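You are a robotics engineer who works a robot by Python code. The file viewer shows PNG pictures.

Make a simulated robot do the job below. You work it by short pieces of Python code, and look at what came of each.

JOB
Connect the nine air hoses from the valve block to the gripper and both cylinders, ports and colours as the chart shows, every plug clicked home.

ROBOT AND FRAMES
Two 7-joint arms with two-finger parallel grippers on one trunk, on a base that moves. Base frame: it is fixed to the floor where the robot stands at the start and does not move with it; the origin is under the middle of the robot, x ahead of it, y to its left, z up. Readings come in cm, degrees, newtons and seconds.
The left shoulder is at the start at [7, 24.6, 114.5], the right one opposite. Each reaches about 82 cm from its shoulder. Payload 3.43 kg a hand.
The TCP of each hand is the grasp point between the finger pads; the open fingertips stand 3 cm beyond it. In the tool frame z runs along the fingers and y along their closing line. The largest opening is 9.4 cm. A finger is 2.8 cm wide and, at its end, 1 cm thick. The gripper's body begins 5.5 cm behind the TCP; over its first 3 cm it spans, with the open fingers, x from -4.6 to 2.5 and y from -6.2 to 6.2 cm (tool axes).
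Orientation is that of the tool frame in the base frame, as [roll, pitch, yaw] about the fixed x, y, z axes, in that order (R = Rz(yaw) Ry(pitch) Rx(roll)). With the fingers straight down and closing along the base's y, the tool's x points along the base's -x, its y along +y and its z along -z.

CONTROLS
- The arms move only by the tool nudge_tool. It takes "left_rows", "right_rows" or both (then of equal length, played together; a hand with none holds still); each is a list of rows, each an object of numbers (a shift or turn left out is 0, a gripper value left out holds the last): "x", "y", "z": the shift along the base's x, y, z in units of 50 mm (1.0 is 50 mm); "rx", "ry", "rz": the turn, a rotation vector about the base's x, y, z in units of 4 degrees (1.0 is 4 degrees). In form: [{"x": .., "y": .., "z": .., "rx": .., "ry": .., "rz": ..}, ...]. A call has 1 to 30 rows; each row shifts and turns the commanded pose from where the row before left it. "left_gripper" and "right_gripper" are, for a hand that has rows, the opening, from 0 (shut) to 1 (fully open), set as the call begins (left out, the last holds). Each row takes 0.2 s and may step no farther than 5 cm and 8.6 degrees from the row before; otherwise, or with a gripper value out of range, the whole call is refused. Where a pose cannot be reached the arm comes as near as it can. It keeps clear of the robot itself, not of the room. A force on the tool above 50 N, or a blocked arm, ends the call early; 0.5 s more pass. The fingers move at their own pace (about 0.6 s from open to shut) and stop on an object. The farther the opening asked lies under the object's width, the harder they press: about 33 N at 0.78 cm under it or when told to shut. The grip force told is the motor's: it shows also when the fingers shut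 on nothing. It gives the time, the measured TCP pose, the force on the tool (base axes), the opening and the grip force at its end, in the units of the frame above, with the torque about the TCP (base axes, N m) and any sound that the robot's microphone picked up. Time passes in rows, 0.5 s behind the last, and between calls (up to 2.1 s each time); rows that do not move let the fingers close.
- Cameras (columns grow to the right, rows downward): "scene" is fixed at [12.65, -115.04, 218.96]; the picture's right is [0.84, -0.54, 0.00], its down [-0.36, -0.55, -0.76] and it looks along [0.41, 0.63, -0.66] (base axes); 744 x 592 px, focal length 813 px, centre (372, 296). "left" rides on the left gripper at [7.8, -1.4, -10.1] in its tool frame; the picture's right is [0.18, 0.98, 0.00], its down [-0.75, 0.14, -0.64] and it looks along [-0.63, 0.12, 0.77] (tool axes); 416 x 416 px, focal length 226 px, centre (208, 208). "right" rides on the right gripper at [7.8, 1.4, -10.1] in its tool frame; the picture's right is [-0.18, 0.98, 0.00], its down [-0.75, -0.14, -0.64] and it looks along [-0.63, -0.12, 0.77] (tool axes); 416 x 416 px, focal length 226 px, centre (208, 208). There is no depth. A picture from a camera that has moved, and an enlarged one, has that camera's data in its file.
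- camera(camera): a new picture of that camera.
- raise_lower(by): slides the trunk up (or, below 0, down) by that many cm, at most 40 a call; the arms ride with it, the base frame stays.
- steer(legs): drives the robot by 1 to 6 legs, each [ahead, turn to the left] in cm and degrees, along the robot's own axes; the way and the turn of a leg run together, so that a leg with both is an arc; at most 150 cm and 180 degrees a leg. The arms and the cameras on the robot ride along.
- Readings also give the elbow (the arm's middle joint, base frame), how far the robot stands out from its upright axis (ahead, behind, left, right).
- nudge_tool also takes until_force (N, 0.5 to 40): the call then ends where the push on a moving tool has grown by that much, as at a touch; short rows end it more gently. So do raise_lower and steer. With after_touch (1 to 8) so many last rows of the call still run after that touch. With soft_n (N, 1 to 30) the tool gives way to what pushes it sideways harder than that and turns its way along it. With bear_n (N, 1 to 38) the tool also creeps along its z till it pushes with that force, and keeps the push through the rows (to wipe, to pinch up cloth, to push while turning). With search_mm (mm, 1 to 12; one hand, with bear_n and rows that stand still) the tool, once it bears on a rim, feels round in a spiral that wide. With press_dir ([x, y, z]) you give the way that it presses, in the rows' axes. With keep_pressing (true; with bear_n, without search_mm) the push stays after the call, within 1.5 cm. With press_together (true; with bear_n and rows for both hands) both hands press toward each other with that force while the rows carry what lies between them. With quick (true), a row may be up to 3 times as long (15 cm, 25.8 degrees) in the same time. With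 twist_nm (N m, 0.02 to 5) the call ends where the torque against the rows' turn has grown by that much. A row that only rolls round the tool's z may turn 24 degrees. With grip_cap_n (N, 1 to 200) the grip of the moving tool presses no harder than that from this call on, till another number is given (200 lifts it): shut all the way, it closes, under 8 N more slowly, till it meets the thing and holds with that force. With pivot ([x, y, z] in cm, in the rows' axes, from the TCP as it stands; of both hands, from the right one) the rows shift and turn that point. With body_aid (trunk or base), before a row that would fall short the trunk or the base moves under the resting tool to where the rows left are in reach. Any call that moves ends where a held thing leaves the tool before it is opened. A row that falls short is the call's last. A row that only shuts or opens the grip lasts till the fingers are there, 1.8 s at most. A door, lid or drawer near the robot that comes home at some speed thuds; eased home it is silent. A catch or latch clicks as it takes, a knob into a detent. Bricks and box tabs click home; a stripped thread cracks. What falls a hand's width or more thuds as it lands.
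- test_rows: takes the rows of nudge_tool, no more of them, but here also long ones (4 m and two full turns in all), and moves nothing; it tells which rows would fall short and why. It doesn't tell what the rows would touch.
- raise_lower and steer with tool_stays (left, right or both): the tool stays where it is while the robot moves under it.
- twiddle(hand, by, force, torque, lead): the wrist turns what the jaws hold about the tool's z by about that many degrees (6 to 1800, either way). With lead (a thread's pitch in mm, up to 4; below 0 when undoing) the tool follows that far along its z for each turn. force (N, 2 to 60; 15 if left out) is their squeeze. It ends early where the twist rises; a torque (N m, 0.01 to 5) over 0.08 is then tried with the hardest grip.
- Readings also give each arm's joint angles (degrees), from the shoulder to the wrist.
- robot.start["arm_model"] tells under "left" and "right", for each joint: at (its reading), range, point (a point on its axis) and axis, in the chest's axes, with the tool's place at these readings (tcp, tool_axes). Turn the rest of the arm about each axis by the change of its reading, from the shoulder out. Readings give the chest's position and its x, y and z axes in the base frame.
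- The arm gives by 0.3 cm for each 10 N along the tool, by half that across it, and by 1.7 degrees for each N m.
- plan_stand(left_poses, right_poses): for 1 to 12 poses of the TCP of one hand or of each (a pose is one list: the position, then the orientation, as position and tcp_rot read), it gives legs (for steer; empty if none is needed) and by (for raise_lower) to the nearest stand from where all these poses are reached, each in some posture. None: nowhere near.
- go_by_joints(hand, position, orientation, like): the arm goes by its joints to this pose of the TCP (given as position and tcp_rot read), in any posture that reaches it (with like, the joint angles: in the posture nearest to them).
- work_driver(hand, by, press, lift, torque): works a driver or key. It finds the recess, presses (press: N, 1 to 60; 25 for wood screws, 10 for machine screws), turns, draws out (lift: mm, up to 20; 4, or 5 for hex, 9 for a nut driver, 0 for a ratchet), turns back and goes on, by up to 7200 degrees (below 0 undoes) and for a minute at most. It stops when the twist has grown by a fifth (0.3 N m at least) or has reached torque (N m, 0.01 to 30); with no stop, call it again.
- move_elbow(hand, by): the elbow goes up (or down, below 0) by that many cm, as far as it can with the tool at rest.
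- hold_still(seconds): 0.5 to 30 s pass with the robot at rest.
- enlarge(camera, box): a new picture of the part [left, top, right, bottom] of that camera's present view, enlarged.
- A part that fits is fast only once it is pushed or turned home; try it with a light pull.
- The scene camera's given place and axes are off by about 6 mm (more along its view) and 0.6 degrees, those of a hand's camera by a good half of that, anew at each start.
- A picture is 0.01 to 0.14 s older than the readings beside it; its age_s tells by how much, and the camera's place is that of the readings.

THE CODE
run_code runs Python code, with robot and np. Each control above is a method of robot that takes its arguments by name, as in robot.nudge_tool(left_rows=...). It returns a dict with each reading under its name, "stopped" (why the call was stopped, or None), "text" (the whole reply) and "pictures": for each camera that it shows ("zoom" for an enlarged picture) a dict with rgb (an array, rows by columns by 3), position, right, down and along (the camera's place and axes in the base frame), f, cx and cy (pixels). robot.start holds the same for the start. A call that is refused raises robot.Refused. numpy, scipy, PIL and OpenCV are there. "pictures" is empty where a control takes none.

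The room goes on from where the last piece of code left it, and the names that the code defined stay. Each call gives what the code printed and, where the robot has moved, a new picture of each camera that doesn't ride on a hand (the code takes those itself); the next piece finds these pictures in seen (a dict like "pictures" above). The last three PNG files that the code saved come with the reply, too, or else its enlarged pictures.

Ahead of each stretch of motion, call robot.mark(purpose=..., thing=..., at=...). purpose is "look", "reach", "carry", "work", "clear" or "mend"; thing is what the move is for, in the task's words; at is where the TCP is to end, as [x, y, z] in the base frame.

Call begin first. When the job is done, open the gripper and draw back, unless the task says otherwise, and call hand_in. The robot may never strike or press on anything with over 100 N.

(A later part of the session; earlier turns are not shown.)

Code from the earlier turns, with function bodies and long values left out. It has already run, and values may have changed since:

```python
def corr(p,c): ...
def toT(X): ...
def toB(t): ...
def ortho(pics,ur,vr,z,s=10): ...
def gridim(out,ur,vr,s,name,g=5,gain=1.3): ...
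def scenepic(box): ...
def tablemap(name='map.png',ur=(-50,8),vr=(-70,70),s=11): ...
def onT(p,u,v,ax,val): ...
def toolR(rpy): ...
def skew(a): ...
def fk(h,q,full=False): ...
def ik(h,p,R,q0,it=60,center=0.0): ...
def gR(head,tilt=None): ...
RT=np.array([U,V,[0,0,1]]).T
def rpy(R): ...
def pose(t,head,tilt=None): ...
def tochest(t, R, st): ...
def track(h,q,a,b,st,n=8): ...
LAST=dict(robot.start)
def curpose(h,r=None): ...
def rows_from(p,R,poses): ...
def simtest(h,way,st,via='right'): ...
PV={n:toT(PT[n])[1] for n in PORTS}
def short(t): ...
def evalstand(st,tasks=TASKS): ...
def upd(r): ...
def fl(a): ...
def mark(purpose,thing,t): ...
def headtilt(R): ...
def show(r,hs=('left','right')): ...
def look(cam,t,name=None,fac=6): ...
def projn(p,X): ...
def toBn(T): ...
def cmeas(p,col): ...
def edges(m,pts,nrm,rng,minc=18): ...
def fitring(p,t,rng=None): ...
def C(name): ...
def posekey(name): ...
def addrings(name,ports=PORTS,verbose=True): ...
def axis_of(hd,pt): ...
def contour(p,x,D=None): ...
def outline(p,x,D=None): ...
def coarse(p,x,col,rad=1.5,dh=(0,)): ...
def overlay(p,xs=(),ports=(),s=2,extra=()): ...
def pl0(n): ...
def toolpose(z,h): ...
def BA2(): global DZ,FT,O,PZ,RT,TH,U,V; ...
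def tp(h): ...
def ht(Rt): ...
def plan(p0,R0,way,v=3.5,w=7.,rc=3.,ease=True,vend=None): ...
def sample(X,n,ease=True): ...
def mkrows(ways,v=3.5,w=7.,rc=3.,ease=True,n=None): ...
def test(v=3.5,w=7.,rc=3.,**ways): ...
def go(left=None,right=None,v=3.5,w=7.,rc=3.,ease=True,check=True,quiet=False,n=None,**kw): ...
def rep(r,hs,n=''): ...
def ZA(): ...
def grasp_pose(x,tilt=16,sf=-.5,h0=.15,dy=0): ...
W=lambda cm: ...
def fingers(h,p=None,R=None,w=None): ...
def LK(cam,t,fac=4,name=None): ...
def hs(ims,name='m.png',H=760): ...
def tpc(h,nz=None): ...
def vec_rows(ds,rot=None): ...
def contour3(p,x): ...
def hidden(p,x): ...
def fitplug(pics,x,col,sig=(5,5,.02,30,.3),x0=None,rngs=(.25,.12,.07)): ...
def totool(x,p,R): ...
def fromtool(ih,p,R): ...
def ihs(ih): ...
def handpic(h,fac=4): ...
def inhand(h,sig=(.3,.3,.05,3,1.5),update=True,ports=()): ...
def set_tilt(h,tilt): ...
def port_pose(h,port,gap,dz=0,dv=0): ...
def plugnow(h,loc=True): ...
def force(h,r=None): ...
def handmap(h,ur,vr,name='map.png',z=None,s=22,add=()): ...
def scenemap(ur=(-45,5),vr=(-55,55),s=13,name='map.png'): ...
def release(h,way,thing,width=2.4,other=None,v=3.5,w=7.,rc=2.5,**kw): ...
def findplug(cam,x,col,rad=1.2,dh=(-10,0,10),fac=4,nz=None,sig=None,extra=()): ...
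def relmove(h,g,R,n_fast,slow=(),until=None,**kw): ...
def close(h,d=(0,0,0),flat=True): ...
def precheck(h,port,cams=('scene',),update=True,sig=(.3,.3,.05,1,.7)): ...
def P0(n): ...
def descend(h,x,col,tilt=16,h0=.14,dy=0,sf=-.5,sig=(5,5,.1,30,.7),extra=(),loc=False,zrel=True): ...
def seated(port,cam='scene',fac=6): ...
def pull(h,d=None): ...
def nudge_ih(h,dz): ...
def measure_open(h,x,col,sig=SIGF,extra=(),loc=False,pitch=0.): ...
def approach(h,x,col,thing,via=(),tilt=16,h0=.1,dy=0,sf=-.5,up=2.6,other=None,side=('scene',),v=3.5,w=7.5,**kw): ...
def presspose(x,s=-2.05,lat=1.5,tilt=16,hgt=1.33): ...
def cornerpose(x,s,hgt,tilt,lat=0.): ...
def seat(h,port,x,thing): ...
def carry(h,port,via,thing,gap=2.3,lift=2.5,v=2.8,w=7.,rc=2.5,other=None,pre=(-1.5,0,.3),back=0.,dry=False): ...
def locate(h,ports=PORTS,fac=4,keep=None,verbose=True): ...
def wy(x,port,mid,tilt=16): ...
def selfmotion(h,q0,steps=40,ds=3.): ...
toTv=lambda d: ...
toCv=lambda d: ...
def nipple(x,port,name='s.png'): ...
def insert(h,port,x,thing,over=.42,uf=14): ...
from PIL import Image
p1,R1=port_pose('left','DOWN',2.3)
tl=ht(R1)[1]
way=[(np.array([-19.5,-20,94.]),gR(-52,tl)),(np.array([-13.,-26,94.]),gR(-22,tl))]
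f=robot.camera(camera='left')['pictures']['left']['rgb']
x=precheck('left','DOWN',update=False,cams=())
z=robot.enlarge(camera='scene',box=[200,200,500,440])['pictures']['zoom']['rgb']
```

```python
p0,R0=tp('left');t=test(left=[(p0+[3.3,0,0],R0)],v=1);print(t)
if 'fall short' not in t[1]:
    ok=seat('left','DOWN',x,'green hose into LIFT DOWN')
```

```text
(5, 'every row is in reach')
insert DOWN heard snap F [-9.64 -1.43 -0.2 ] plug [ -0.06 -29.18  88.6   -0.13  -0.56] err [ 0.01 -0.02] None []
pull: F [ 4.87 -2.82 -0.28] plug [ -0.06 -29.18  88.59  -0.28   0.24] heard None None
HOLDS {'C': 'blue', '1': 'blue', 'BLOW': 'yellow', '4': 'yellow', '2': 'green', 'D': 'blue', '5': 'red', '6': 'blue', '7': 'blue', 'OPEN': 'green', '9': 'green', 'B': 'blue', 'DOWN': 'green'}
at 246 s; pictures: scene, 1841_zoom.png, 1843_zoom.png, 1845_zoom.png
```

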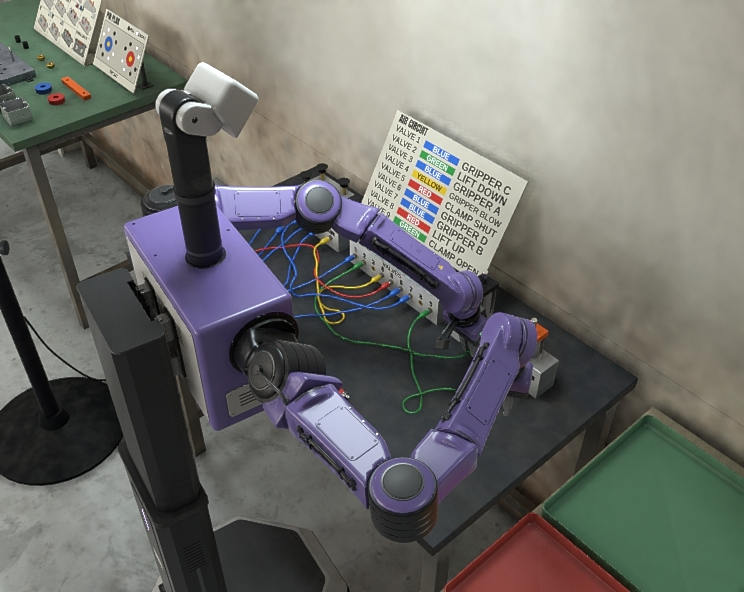

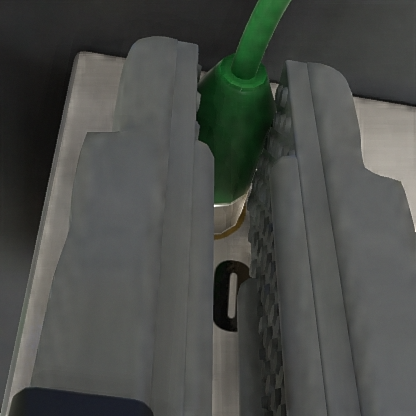

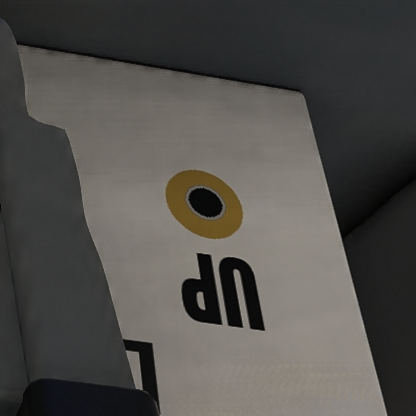

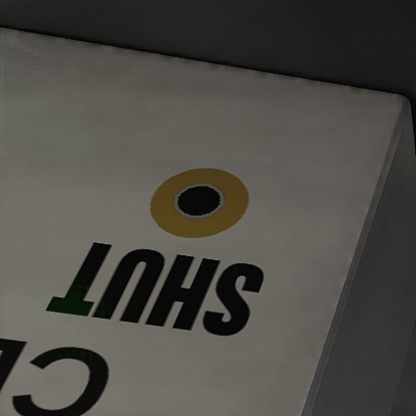

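```python
def zs(cam,box,name,W_=1100):
    z=robot.enlarge(camera=cam,box=box)['pictures']['zoom']['rgb']
    Image.fromarray(z).resize((W_,int(W_*z.shape[0]/z.shape[1])),Image.LANCZOS).save(name)
zs('scene',[245,220,345,300],'a.png')
zs('scene',[280,260,380,340],'b.png')
f=robot.camera(camera='left')['pictures']['left']['rgb']
Image.fromarray(f).resize((832,832),Image.LANCZOS).save('lf.png')
```

```text
at 246 s; pictures: a.png, b.png, lf.png
```

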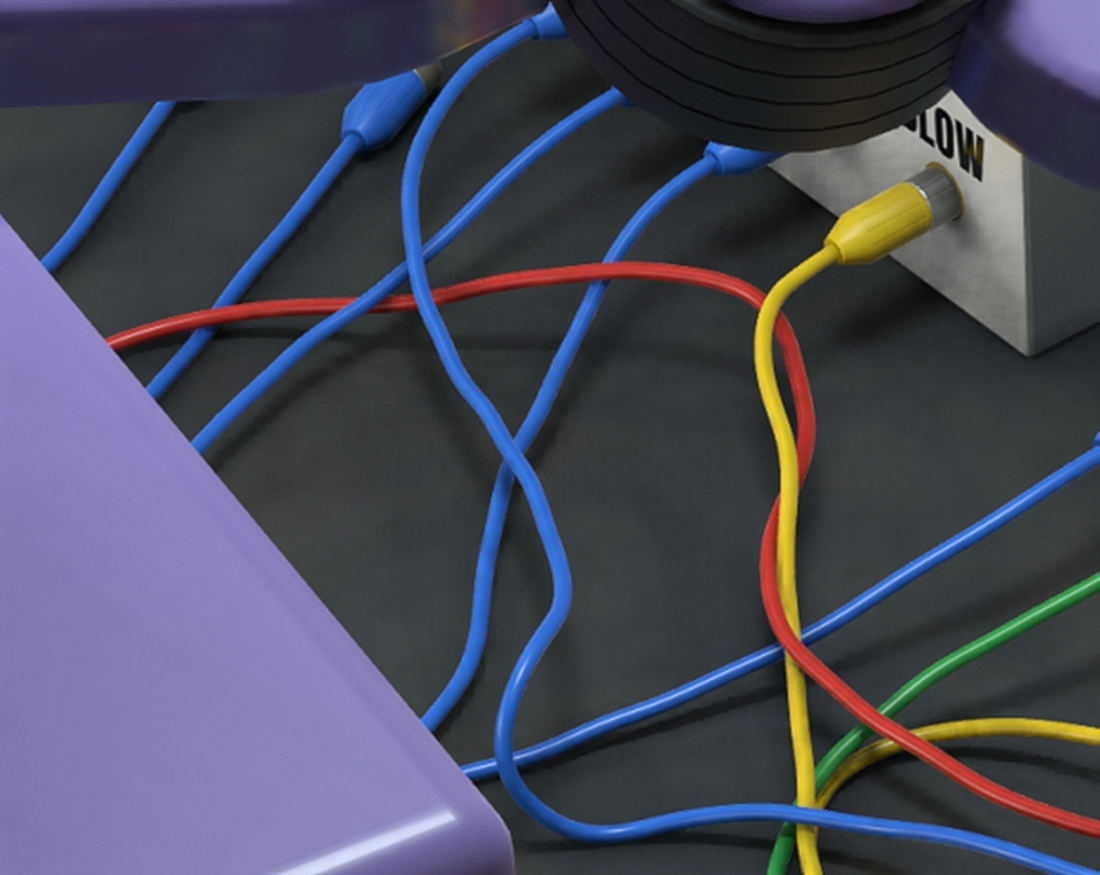

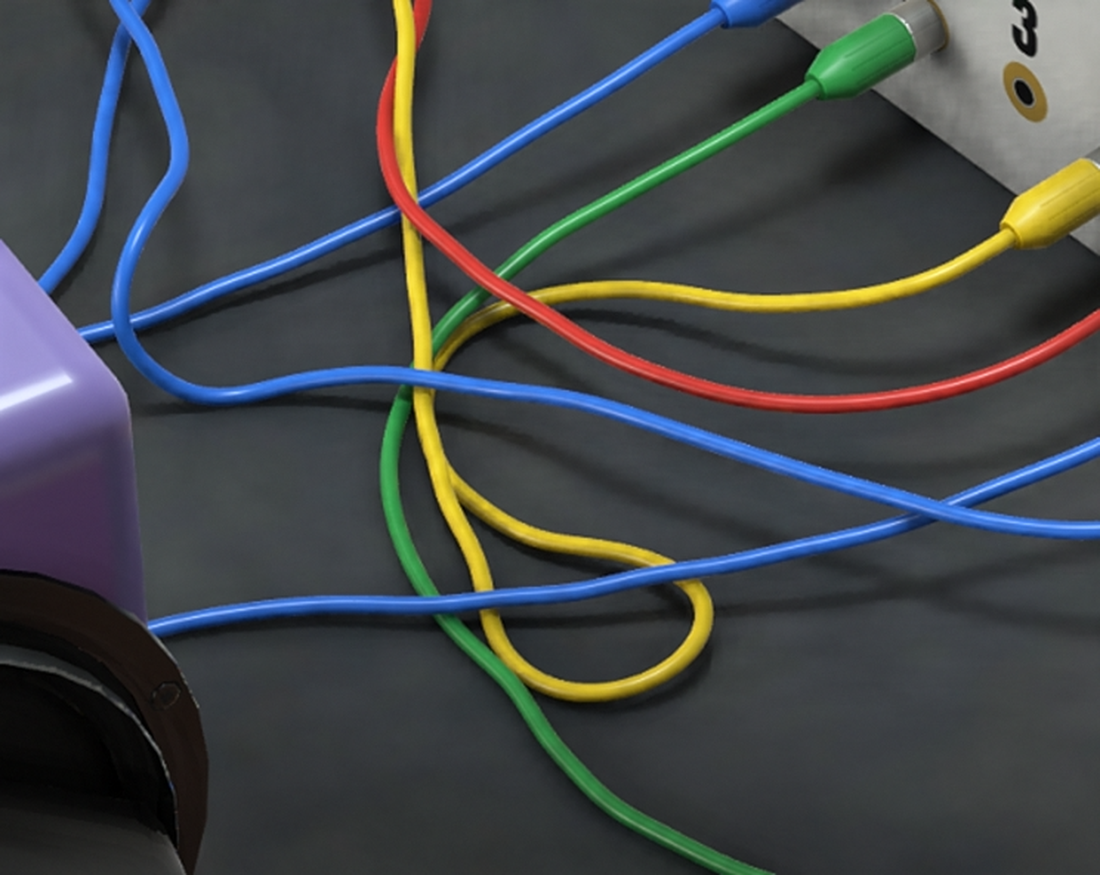

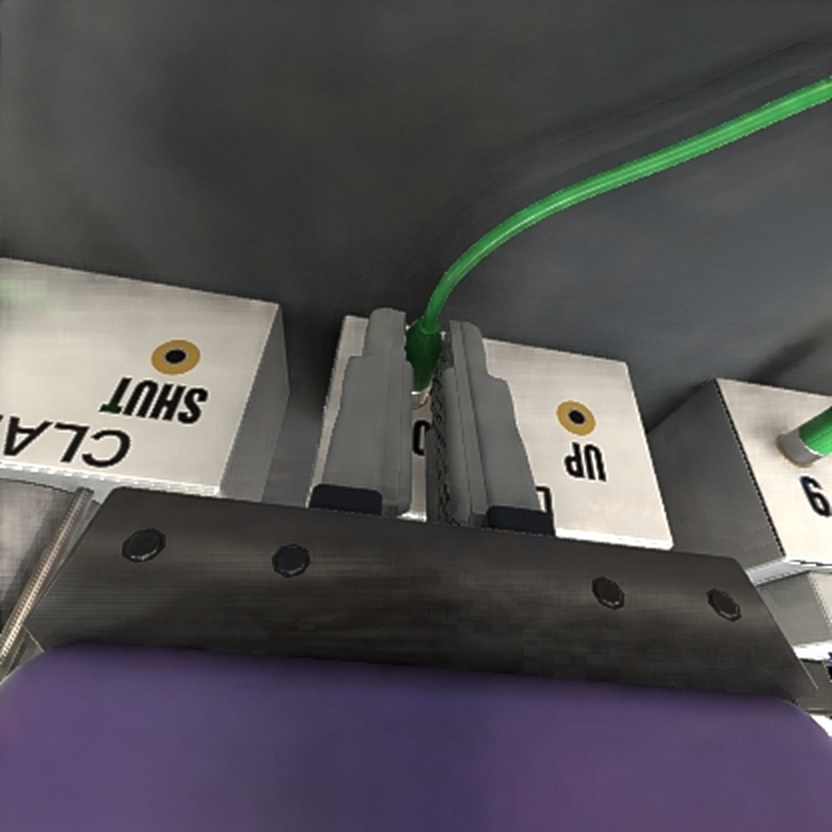

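```python
for k in ['trunk travel left (down, up)','robot x, y, heading','stands out','chest position']: print(k,LAST[k])
print('axis T',toT([*LAST['robot x, y, heading'][:2],0]),'chest T',toT(LAST['chest position']))
from scipy.spatial.transform import Rotation as Rot
def poseB(p,R): return [*map(float,toB(p)),*map(float,Rot.from_matrix(RT@R).as_euler('xyz',degrees=True))]
print(poseB(*tp('left')),LAST['left_position'],LAST['left_tcp_rot'])
X={'R2u':[-30.64,-19.07,ZA(),-80,0],'R2l':[-35.8,-19.86,ZA(),-81,0],'R1b':[-24.3,25,ZA(),-96,0],'B1b':[-4.55,38.75,ZA(),24,0],'B1a':[-6.78,43.45,ZA(),28,0]}
G={k:grasp_pose(np.array(x),16.5,-.5,.08) for k,x in X.items()}
PP={n:port_pose('left',n,-.6) for n in ['8','UP','SHUT','3','A']}
for ks in (list(G)+list(PP),['R2l','UP','R1b','SHUT'],['R1b','SHUT']):
    r=robot.plan_stand(left_poses=[poseB(*{**G,**PP}[k]) for k in ks]);print(ks,r['text'])
```

```text
trunk travel left (down, up) [-82.3, 1.7]
robot x, y, heading [41.68, -10.0, -0.3]
stands out [61.5, 27.2, 31.3, 60.3]
chest position [41.91, -10.12, 124.39]
axis T [-59.17 -10.45   0.  ] chest T [-58.96 -10.6  124.39]
[100.28811826953648, -19.9051562167129, 90.95939859999419, -179.69910989069714, 16.78174787622084, -171.40609516356815] [100.35, -19.76, 91.03] [-179.8, 16.8, -171.3]
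['R2u', 'R2l', 'R1b', 'B1b', 'B1a', '8', 'UP', 'SHUT', '3', 'A'] legs: [[0.0, -90.0], [-7.5, 0.0], [0.0, 60.0]]
by: 0.0
['R2l', 'UP', 'R1b', 'SHUT'] legs: [[0.0, -90.0], [-15.0, 0.0], [0.0, 30.0]]
by: 0.0
['R1b', 'SHUT'] legs: [[0.0, -26.6], [16.77, 0.0], [0.0, 26.6]]
by: 0.0
at 246 s; pictures: scene
```

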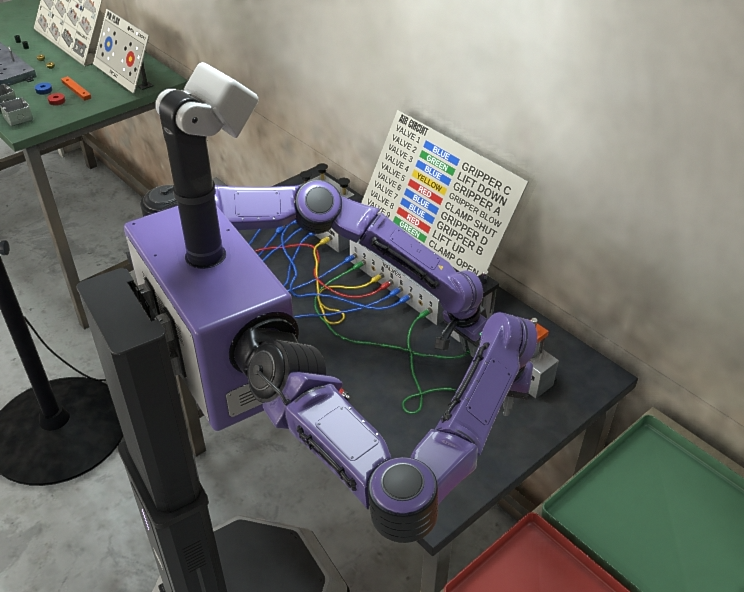

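```python
def curstand():
    c=toT(LAST['chest position']);CA=RT.T@np.array(LAST['chest axes']).T;return [c[0],c[1],np.degrees(np.arctan2(CA[1,0],CA[0,0])),c[2]]
def arc(st,a,t,dz=0):
    h=np.radians(st[2]);tt=np.radians(t);ch=a*(np.sinc(tt/2/np.pi));m=h+tt/2
    return [st[0]+ch*np.cos(m),st[1]+ch*np.sin(m),st[2]+t,st[3]+dz]
S0=curstand();print(S0)
def gw(k,up=4,tilt=16.5):
    g,R=grasp_pose(np.array(X[k]),tilt,-.5,.08);hd=X[k][3];return [(*(g+[0,0,up]),hd,tilt),(*g,hd,tilt),(*(g+[0,0,up]),hd,tilt)]
def pw(n,tilt=16.5): return [(-6.5,PV[n],92.2,0,tilt),(-2.0,PV[n],91,0,tilt),(-5,PV[n],95,0,tilt)]
CY={'R2u':[(-15,-15,97,-30,16.5)]+gw('R2u')+[(-18,-14,96,-35,16.5)]+pw('8'),
    'R2l':[(-15,-15,97,-30,16.5)]+gw('R2l')+[(-20,-20,96,-35,16.5)]+pw('UP'),
    'R1b':[(-12,-5,99,-30,16.5),(-18,18,98,-75,16.5)]+gw('R1b')+[(-25,5,95,-80,16.5),(-20,-20,96,-50,16.5)]+pw('SHUT'),
    'B1b':[(-10,-10,99,0,16.5),(-8,20,99,10,16.5)]+gw('B1b')+[(-10,22,97,10,16.5)]+pw('3'),
    'B1a':[(-10,-10,99,0,16.5),(-8,20,99,10,16.5)]+gw('B1a')+pw('A')}
def short(t):
    return 'OK' if 'fall short' not in t else t[:230]
for a,t in [(0,-15),(0,-25),(-4,-25),(-6,-30),(-4,-35)]:
    st=arc(S0,a,t);print('==',a,t,np.round(st,1))
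    for k,w in CY.items(): print('  ',k,short(simtest('left',w,st,via='left')['text']))
```

```text
[np.float64(-58.9624730542691), np.float64(-10.602146195051208), np.float64(-9.240067622950578), np.float64(124.39)]
== 0 -15 [-59.  -10.6 -24.2 124.4]
   R2u OK
   R2l OK
   R1b left hand would fall short: row 6, 7, 8 (row 6: joint 1, 4 at its end (1 is at the shoulder); short by 12.1 cm and 8.0 degrees; another posture of the arm reaches the last pose; with body_aid the robot looks for a place from which
   B1b OK
   B1a OK
== 0 -25 [-59.  -10.6 -34.2 124.4]
   R2u left hand would fall short: row 2, 3, 4, 5 (row 2: joint 4 at its end (1 is at the shoulder); short by 10.4 cm and 31.0 degrees; another posture of the arm reaches the last pose; with body_aid the robot looks for a place from whic
   R2l left hand would fall short: row 2, 3, 4, 5 (row 2: joint 4 at its end (1 is at the shoulder); short by 15.9 cm and 37.0 degrees; another posture of the arm reaches the last pose; with body_aid the robot looks for a place from whic
   R1b left hand would fall short: row 1, 2, 3, 4, 5, 6, 7 (row 1: joint 4 at its end (1 is at the shoulder); short by 0.8 cm and 0.0 degrees; another posture of the arm reaches the last pose; with body_aid the robot looks for a place fr
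   B1b OK
   B1a OK
== -4 -25 [-62.6  -9.1 -34.2 124.4]
   R2u OK
   R2l left hand would fall short: row 2, 4, 5 (row 2: joint 4 at its end (1 is at the shoulder); short by 6.1 cm and 15.0 degrees; another posture of the arm reaches the last pose; with body_aid the robot looks for a place from which th
   R1b left hand would fall short: row 6, 7, 8 (row 6: joint 4 at its end (1 is at the shoulder); short by 10.3 cm and 7.0 degrees; another posture of the arm reaches the last pose; with body_aid the robot looks for a place from which th
   B1b OK
   B1a OK
== -6 -30 [-64.4  -8.2 -39.2 124.4]
   R2u left hand would fall short: row 4 (row 4: joint 4 at its end (1 is at the shoulder); short by 0.5 cm and 0.0 degrees; another posture of the arm reaches the last pose; with body_aid the robot looks for a place from which the rows 
   R2l left hand would fall short: row 2, 4, 5 (row 2: joint 4 at its end (1 is at the shoulder); short by 8.4 cm and 19.0 degrees; another posture of the arm reaches the last pose; with body_aid the robot looks for a place from which th
   R1b left hand would fall short: row 6, 7, 8 (row 6: joint 4 at its end (1 is at the shoulder); short by 9.1 cm and 6.0 degrees; another posture of the arm reaches the last pose; with body_aid the robot looks for a place from which the
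   B1b OK
   B1a OK
== -4 -35 [-62.5  -8.8 -44.2 124.4]
   R2u left hand would fall short: row 2, 3, 4, 5 (row 2: joint 4 at its end (1 is at the shoulder); short by 12.2 cm and 36.0 degrees; another posture of the arm reaches the last pose; with body_aid the robot looks for a place from whic
   R2l left hand would fall short: row 2, 3, 4, 5 (row 2: joint 4 at its end (1 is at the shoulder); short by 17.5 cm and 41.0 degrees; another posture of the arm reaches the last pose; with body_aid the robot looks for a place from whic
   R1b left hand would fall short: row 2, 3, 4, 5, 6, 7, 8 (row 2: joint 1, 4 at its end (1 is at the shoulder); short by 23.6 cm and 45.0 degrees; another posture of the arm reaches the last pose; with body_aid the robot looks for a pla
   B1b OK
   B1a OK
at 246 s; pictures: scene
```

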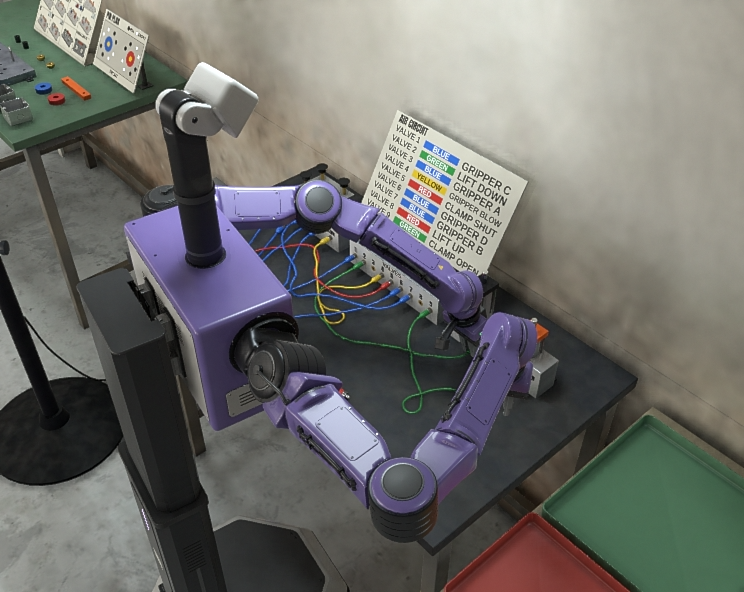

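```python
CY['R1b']=[(-10,-5,99,-30,16.5),(-14,18,98,-70,16.5)]+gw('R1b')+[(-15,14,96,-70,16.5),(-13,-5,96,-55,16.5),(-14,-25,96,-30,16.5)]+pw('SHUT')
CY['SHUT']=[(-14,-25,96,-30,16.5),(-6.5,PV['SHUT'],92.2,0,16.5),(-1.0,PV['SHUT'],91,0,16.5)]
for a,t in [(0,0),(0,-8),(0,-11),(0,-14),(0,-17),(-2,-17),(2,-12)]:
    st=arc(S0,a,t);print('==',a,t,np.round(st,1))
    for k,w in CY.items(): print('  ',k,short(simtest('left',w,st,via='left')['text']))
```

```text
== 0 0 [-59.  -10.6  -9.2 124.4]
   R2u OK
   R2l OK
   R1b left hand would fall short: row 9, 10, 11 (row 9: joint 2 at its end (1 is at the shoulder); short by 2.5 cm and 5.0 degrees; no clear posture reaches the last pose from here; it does with the base 10.0 cm ahead and 0.0 to the lef
   B1b OK
   B1a OK
   SHUT left hand would fall short: row 2, 3 (row 2: joint 2 at its end (1 is at the shoulder); short by 2.3 cm and 5.0 degrees; no clear posture reaches the last pose from here; it does with the base 10.0 cm ahead and 0.0 to the left and
== 0 -8 [-59.  -10.6 -17.2 124.4]
   R2u OK
   R2l OK
   R1b left hand would fall short: row 10 (row 10: joint 2 at its end (1 is at the shoulder); short by 1.0 cm and 0.0 degrees; another posture of the arm reaches the last pose; with body_aid the robot looks for a place from which the row
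   B1b OK
   B1a OK
   SHUT left hand would fall short: row 3 (row 3: the arm would meet the robot's body; short by 2.1 cm and 0.0 degrees; the last pose is in reach with the trunk moved by -10.0 cm; with body_aid the robot looks for a place from which the r
== 0 -11 [-59.  -10.6 -20.2 124.4]
   R2u OK
   R2l OK
   R1b OK
   B1b OK
   B1a OK
   SHUT OK
== 0 -14 [-59.  -10.6 -23.2 124.4]
   R2u OK
   R2l OK
   R1b OK
   B1b OK
   B1a OK
   SHUT OK
== 0 -17 [-59.  -10.6 -26.2 124.4]
   R2u OK
   R2l left hand would fall short: row 4 (row 4: joint 4 at its end (1 is at the shoulder); short by 0.3 cm and 0.0 degrees; another posture of the arm reaches the last pose; with body_aid the robot looks for a place from which the rows 
   R1b OK
   B1b OK
   B1a OK
   SHUT OK
== -2 -17 [-60.9 -10.  -26.2 124.4]
   R2u OK
   R2l OK
   R1b OK
   B1b OK
   B1a OK
   SHUT OK
== 2 -12 [-57.  -11.1 -21.2 124.4]
   R2u OK
   R2l OK
   R1b OK
   B1b OK
   B1a OK
   SHUT OK
at 246 s; pictures: scene
```

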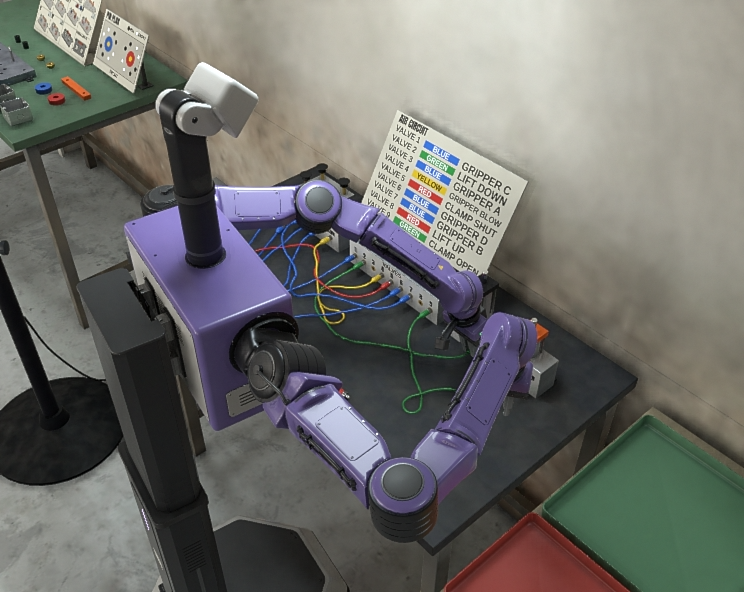

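```python
x=np.array(X['R2u']);g,R=grasp_pose(x,16.5,-.5,.08)
r=release('left',[(np.array([-9,-27,97.]),gR(-8,16.5)),(np.array([-22,-20,96.]),gR(-55,16.5)),(g+[0,0,5],R)],'red hose for valve 8',width=2.3,w=8)
x,p=findplug('left',x,'red')
xl,pl=findplug('left',X['R2l'],'red')
f=robot.camera(camera='left')['pictures']['left']['rgb']
hs([overlay(p,[x]),overlay(pl,[xl]),f],H=600)
```

```text
left 16 T [-31.08 -16.46  93.27] [-79.64  16.24   0.41] F [-0.13 -0.18 -0.2 ] w 2.32 g 0.0 q [ 109   14   52  131 -101  -50   68]
   stopped: None {"left joints allow a turn about the tool's z of": [230.0, -110.0]}
left plug [-30.61 -18.95  85.99 -80.84   0.05] 56 / 56
left plug [-35.72 -19.77  85.96 -81.57   0.35] 56 / 56
at 250 s; pictures: scene, m.png
```

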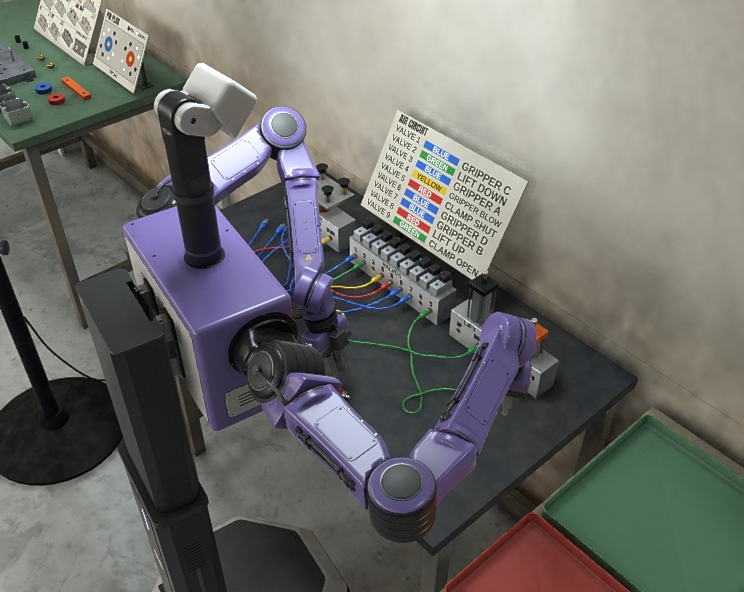

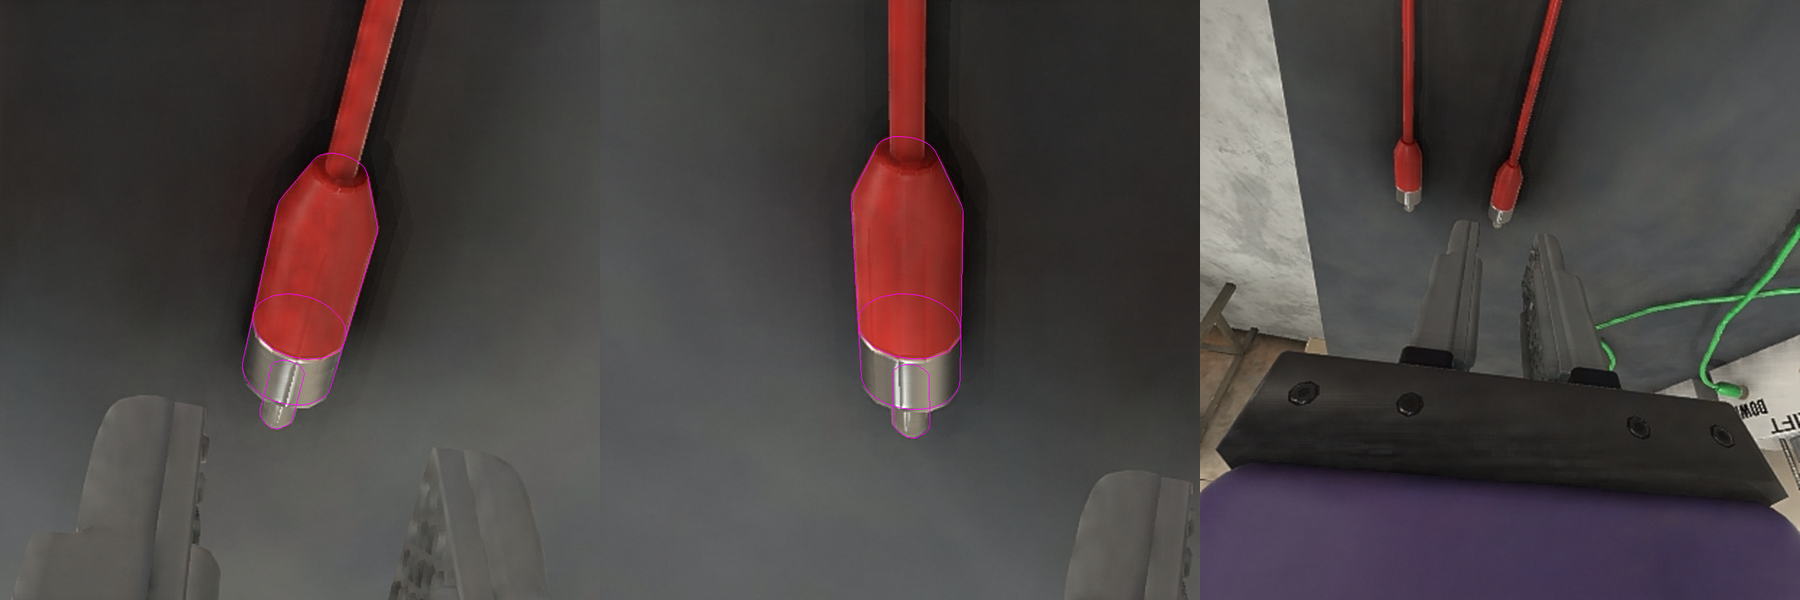

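```python
X['R2l']=list(xl)
x=approach('left',x,'red','red hose for valve 8',tilt=16.5,h0=.08,side=())
```

```text
left 3 T [-31.05 -16.5   90.85] [-80.78  16.63  -0.16] F [-0.43 -0.14 -0.6 ] w 2.32 g 0.1 q [ 105   13   50  129 -106  -48   67]
   stopped: None {"left joints allow a turn about the tool's z of": [190.0, -110.0]}
left plug [-30.68 -19.03  85.9  -80.76   0.09] 56 / 56
left  T [-31.05 -16.37  88.26] [-80.82  16.56  -0.18] F [-0.11 -0.69  0.6 ] w 2.32 g 0.0 q [ 100   12   48  126 -111  -49   69]
   stopped: None {"left joints allow a turn about the tool's z of": [160.0, -110.0]}
left plug [-30.59 -19.03  85.92 -80.74   0.03] 54 / 55
open c=[-1.92  0.04  3.01] lat=0.1 tilt=16.5 z cam/read 88.26 88.26
at 253 s; pictures: scene, m.png
```

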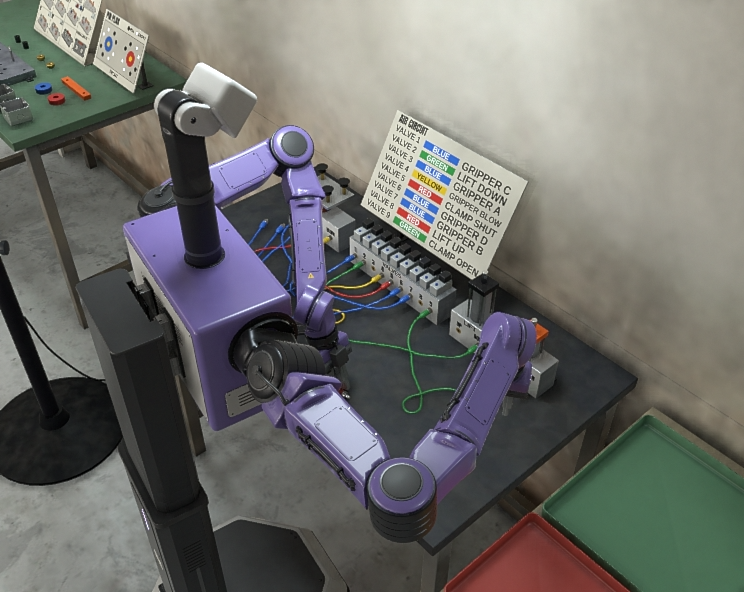

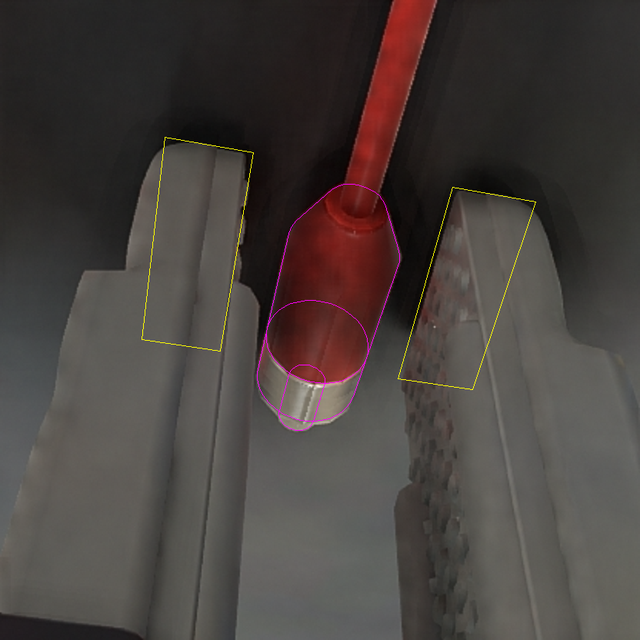

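```python
a=close('left',[0,0,0],flat=True)
via=[(-24,-14,94,-55),(-12,-10.5,95,-8)]
print(carry('left','8',via,'',lift=3,pre=(-1.3,0,1.4),dry=True))
if 1.1<LAST['left_gripper_width']<1.35:
    r=carry('left','8',via,'red hose to valve 8',lift=3,pre=(-1.3,0,1.4))
    x=precheck('left','8',update=False,cams=('scene',))
```

```text
closed w 1.22 g 32.5 F [ 0.28 -0.14 -0.1 ] None expect c=[-1.92  0.    3.01] lat=0.0 tilt=16.6
in hand c=[-2.    0.03  3.01] lat=1.0 tilt=15.9 moved [ 0.04 -0.07  0.02  1.04  0.71] {'n': 10, 'of': 11, 'sd': array([0.04, 0.08, 0.04, 0.91, 1.29])}
(16, 'every row is in reach')
left 16 T [ -5.01 -10.2   90.88] [-0.35 16.25  0.01] F [ 0.42  0.74 -0.3 ] w 1.22 g 33.2 q [105  18  46  95 -81 -57 104]
   stopped: None {"left joints allow a turn about the tool's z of": [270.0, -110.0]}
in hand c=[-1.96  0.    3.01] lat=-0.2 tilt=16.5 moved [ 0.04  0.    0.01 -0.19  0.07] {'n': 10, 'of': 10, 'sd': array([0.06, 0.03, 0.04, 0.65, 0.65])}
locate left ['UP', '3', '9*', '6*'] [ 0.11  0.07  0.12 -0.06  0.02 -0.  ] cost 1.4
plug [ -2.21 -10.07  88.52  -0.33  -0.26] port 8 [-10.2   88.62]
at 257 s; pictures: scene, m.png
```

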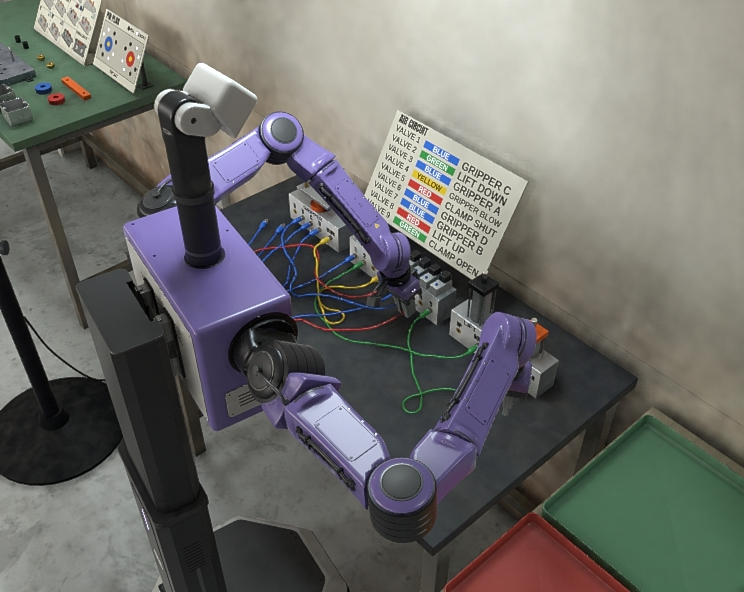

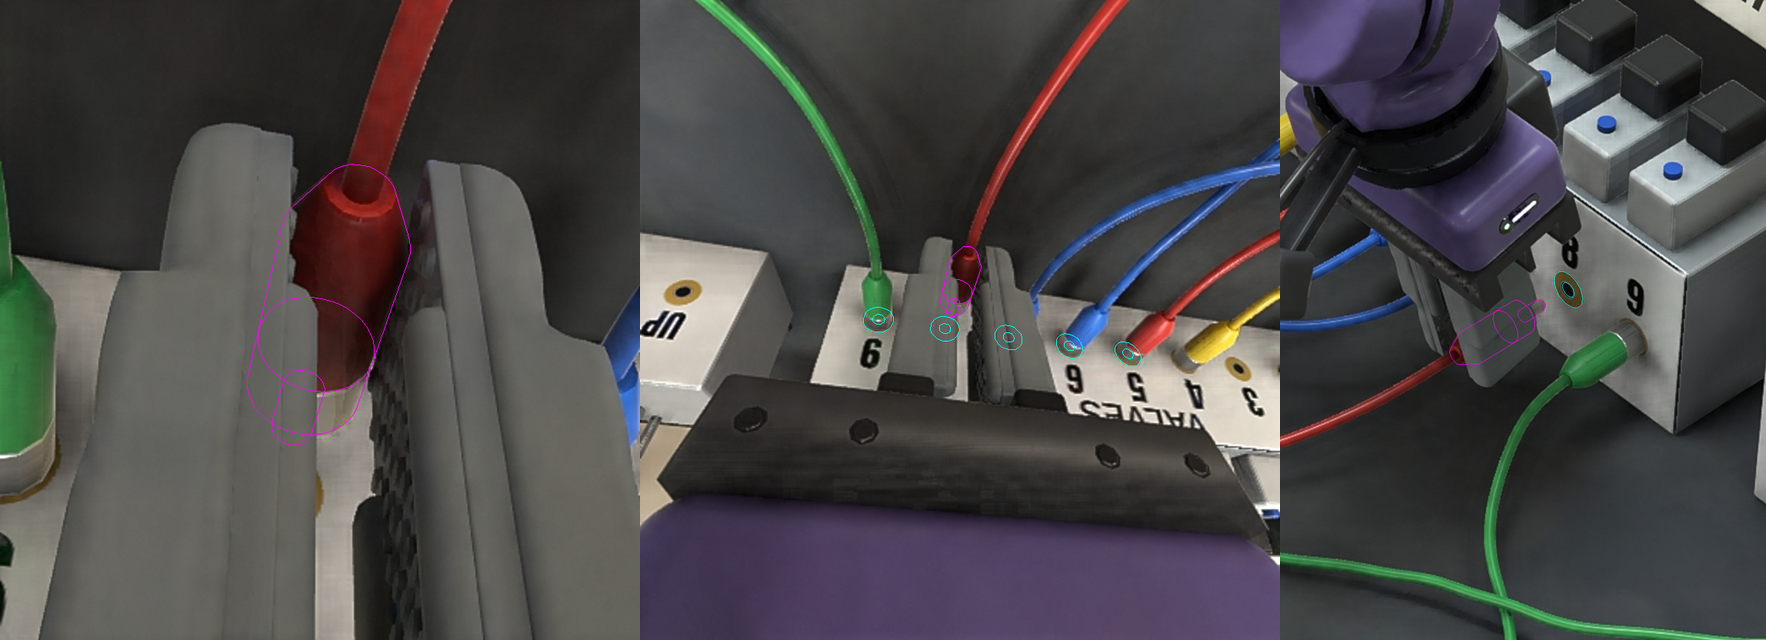

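```python
ok=seat('left','8',x,'red hose into valve 8')
zs('scene',[240,280,440,440],'sc.png',900)
```

```text
insert 8 heard snap F [-9.63  1.2  -1.4 ] plug [ -0.09 -10.19  88.59   0.14  -0.93] err [ 0.01 -0.03] None []
pull: F [ 4.11  0.06 -2.24] plug [ -0.09 -10.19  88.59   0.18  -0.18] heard None None
HOLDS {'C': 'blue', '1': 'blue', 'BLOW': 'yellow', '4': 'yellow', '2': 'green', 'D': 'blue', '5': 'red', '6': 'blue', '7': 'blue', 'OPEN': 'green', '9': 'green', 'B': 'blue', 'DOWN': 'green', '8': 'red'}
at 261 s; pictures: scene, sc.png
```

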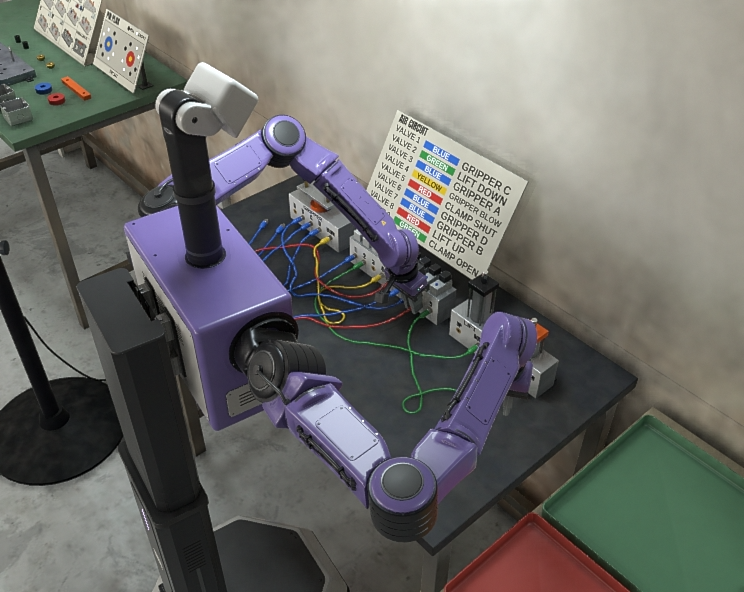

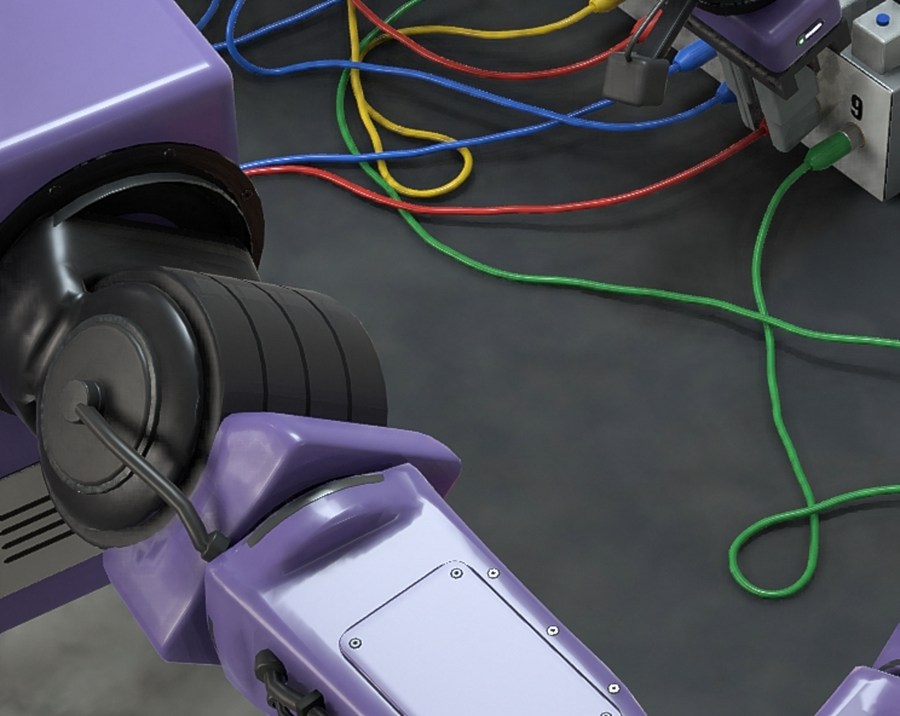

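```python
x=np.array(X['R2l']);x[2]=ZA();g,R=grasp_pose(x,16.5,-.5,.08);print(g)
way=[(np.array([-9,-11,97.]),gR(-8,16.5)),(np.array([-22,-15,96.]),gR(-55,16.5)),(g+[2.5,0,5.5],R)]
t=test(left=way+[(g+[0,0,3],R),(g,R),(g+[0,0,3],R),(np.array([-25,-20,94.]),gR(-50,16.5)),(np.array([-12,-22.8,95.]),gR(-8,16.5)),port_pose('left','UP',-.5)],v=4.5);print(t)
if 'fall short' not in t[1]:
    r=release('left',way,'red hose for LIFT UP',width=2.3,w=8)
    f=robot.camera(camera='left')['pictures']['left']['rgb']
    try:
        x,p=findplug('left',x,'red');hs([overlay(p,[x]),f],H=700)
    except Exception as e: print(e);hs([f],H=700)
```

```text
[-36.09 -17.23  88.25]
(29, 'every row is in reach')
left 16 T [-33.7  -17.2   93.85] [-81.66  16.37  -0.13] F [-0.47 -0.43  0.1 ] w 2.31 g 0.0 q [ 106   12   56  133 -101  -54   70]
   stopped: None {"left joints allow a turn about the tool's z of": [240.0, -100.0]}
left plug [-35.78 -19.94  86.01 -82.84   0.17] 56 / 56
at 265 s; pictures: scene, m.png
```

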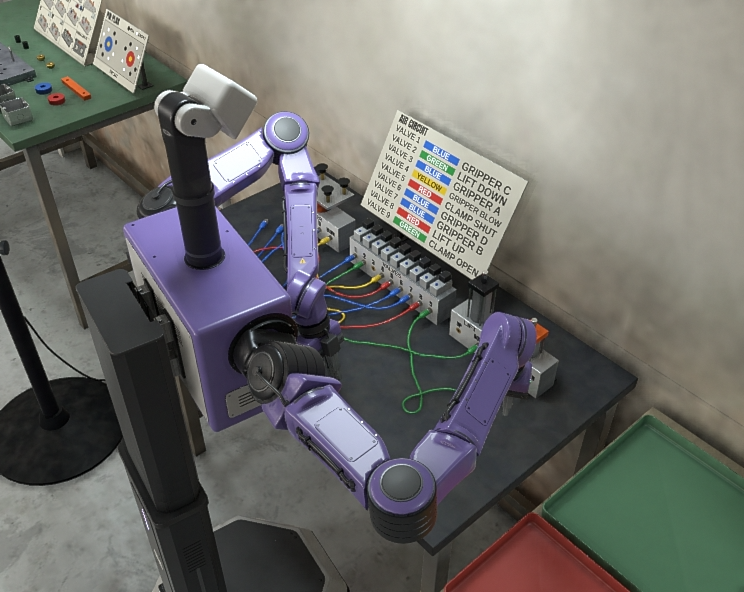

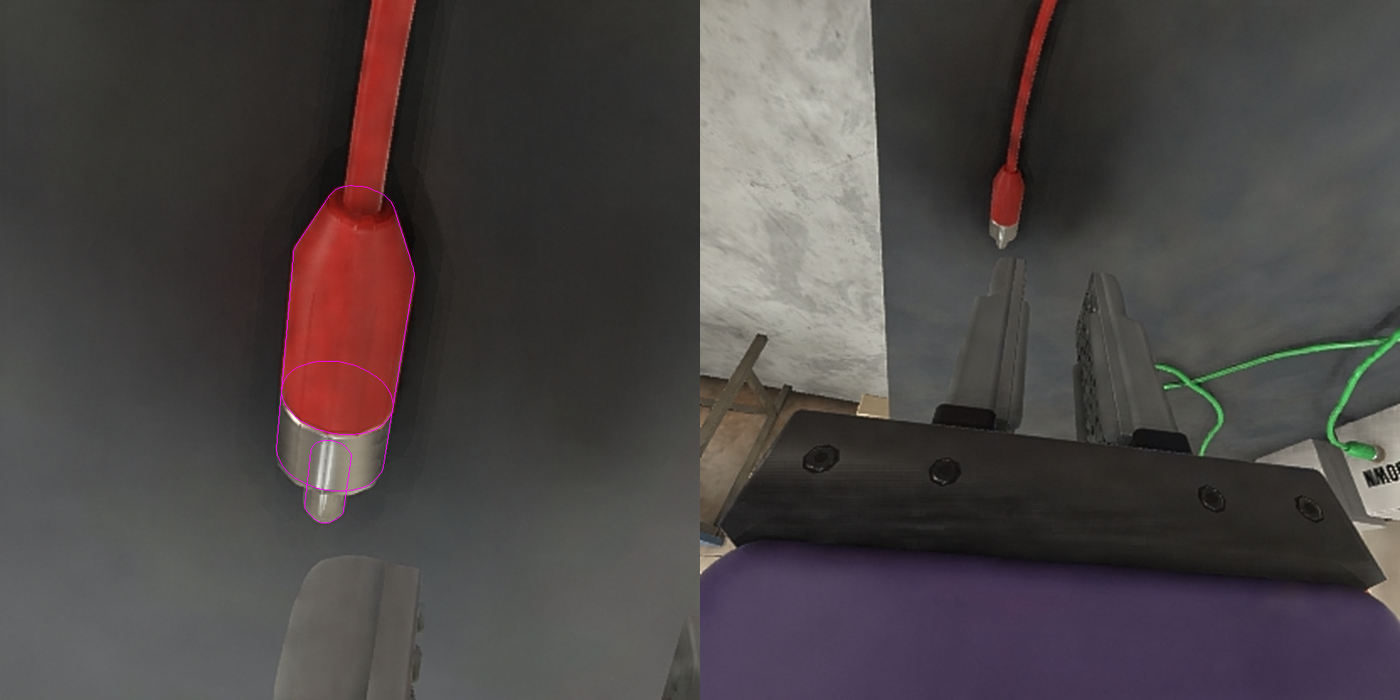

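```python
x=approach('left',x,'red','red hose for LIFT UP',tilt=16.5,h0=.08,side=())
```

```text
left 3 T [-36.06 -17.38  90.75] [-82.68  16.7    0.21] F [ 1.27 -0.3  -1.1 ] w 2.31 g 0.1 q [ 101    8   53  132 -109  -56   78]
   stopped: None {"left joints allow a turn about the tool's z of": [150.0, -100.0]}
left plug [-35.87 -19.86  85.96 -82.97   0.12] 56 / 56
left  T [-36.19 -17.27  88.33] [-82.77  16.26  -0.19] F [ 0.5  -0.69 -0.4 ] w 2.31 g 0.0 q [  97    7   51  130 -112  -56   78]
   stopped: None {"left joints allow a turn about the tool's z of": [130.0, -110.0]}
left plug [-35.88 -19.79  85.87 -83.23  -0.01] 56 / 56
open c=[-1.75  0.    3.07] lat=-0.5 tilt=16.3 z cam/read 88.33 88.44
at 268 s; pictures: scene, m.png
```

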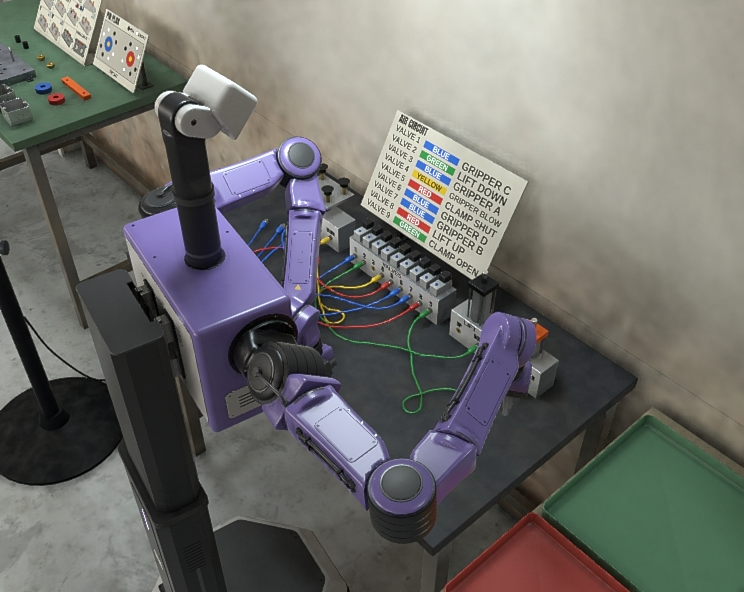

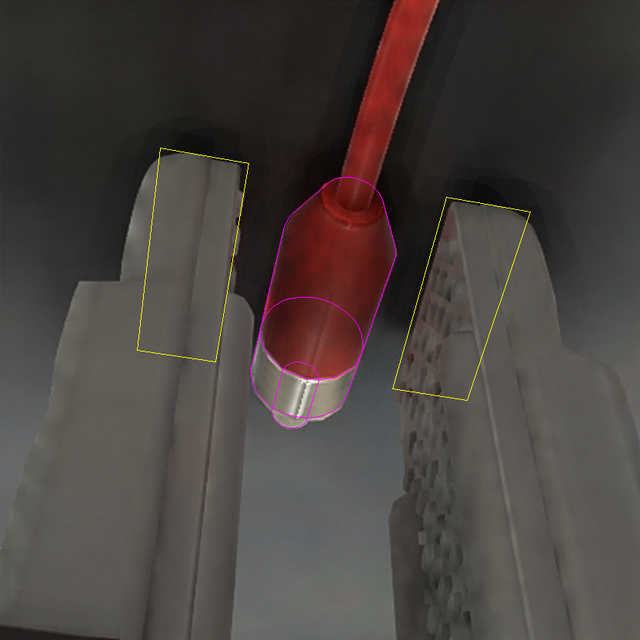

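```python
a=close('left',[0,.08,-.05],flat=True)
via=[(-27,-20,94,-58),(-12,-22.6,95,-8)]
print(carry('left','UP',via,'',lift=3,pre=(-1.3,0,1.4),dry=True))
if 1.1<LAST['left_gripper_width']<1.35:
    r=carry('left','UP',via,'red hose to LIFT UP',lift=3,pre=(-1.3,0,1.4))
    x=precheck('left','UP',update=False,cams=('scene',))
```

```text
closed w 1.22 g 32.8 F [-0.97 -1.67  3.  ] None expect c=[-1.84  0.    3.05] lat=0.0 tilt=16.3
in hand c=[-1.77 -0.03  3.02] lat=-0.3 tilt=16.1 moved [-0.04  0.06  0.01 -0.26  0.19] {'n': 13, 'of': 13, 'sd': array([0.04, 0.07, 0.04, 0.85, 1.23])}
(17, 'every row is in reach')
left 17 T [ -4.75 -22.77  91.  ] [-0.05 16.34 -0.07] F [-0.14  0.43  0.  ] w 1.22 g 33.0 q [ 96  -1  56  72 -72 -67 104]
   stopped: None {"left joints allow a turn about the tool's z of": [270.0, -80.0]}
in hand c=[-1.74 -0.05  3.04] lat=-0.5 tilt=16.4 moved [-0.1  -0.05 -0.02 -0.53 -0.18] {'n': 13, 'of': 13, 'sd': array([0.05, 0.03, 0.04, 0.62, 0.65])}
locate left ['DOWN*', '9*', '8*'] [ 0.12 -0.    0.05  0.    0.06 -0.  ] cost 0.7
plug [ -2.12 -22.64  88.55   0.     0.06] port UP [-22.81  88.62]
at 273 s; pictures: scene, m.png
```

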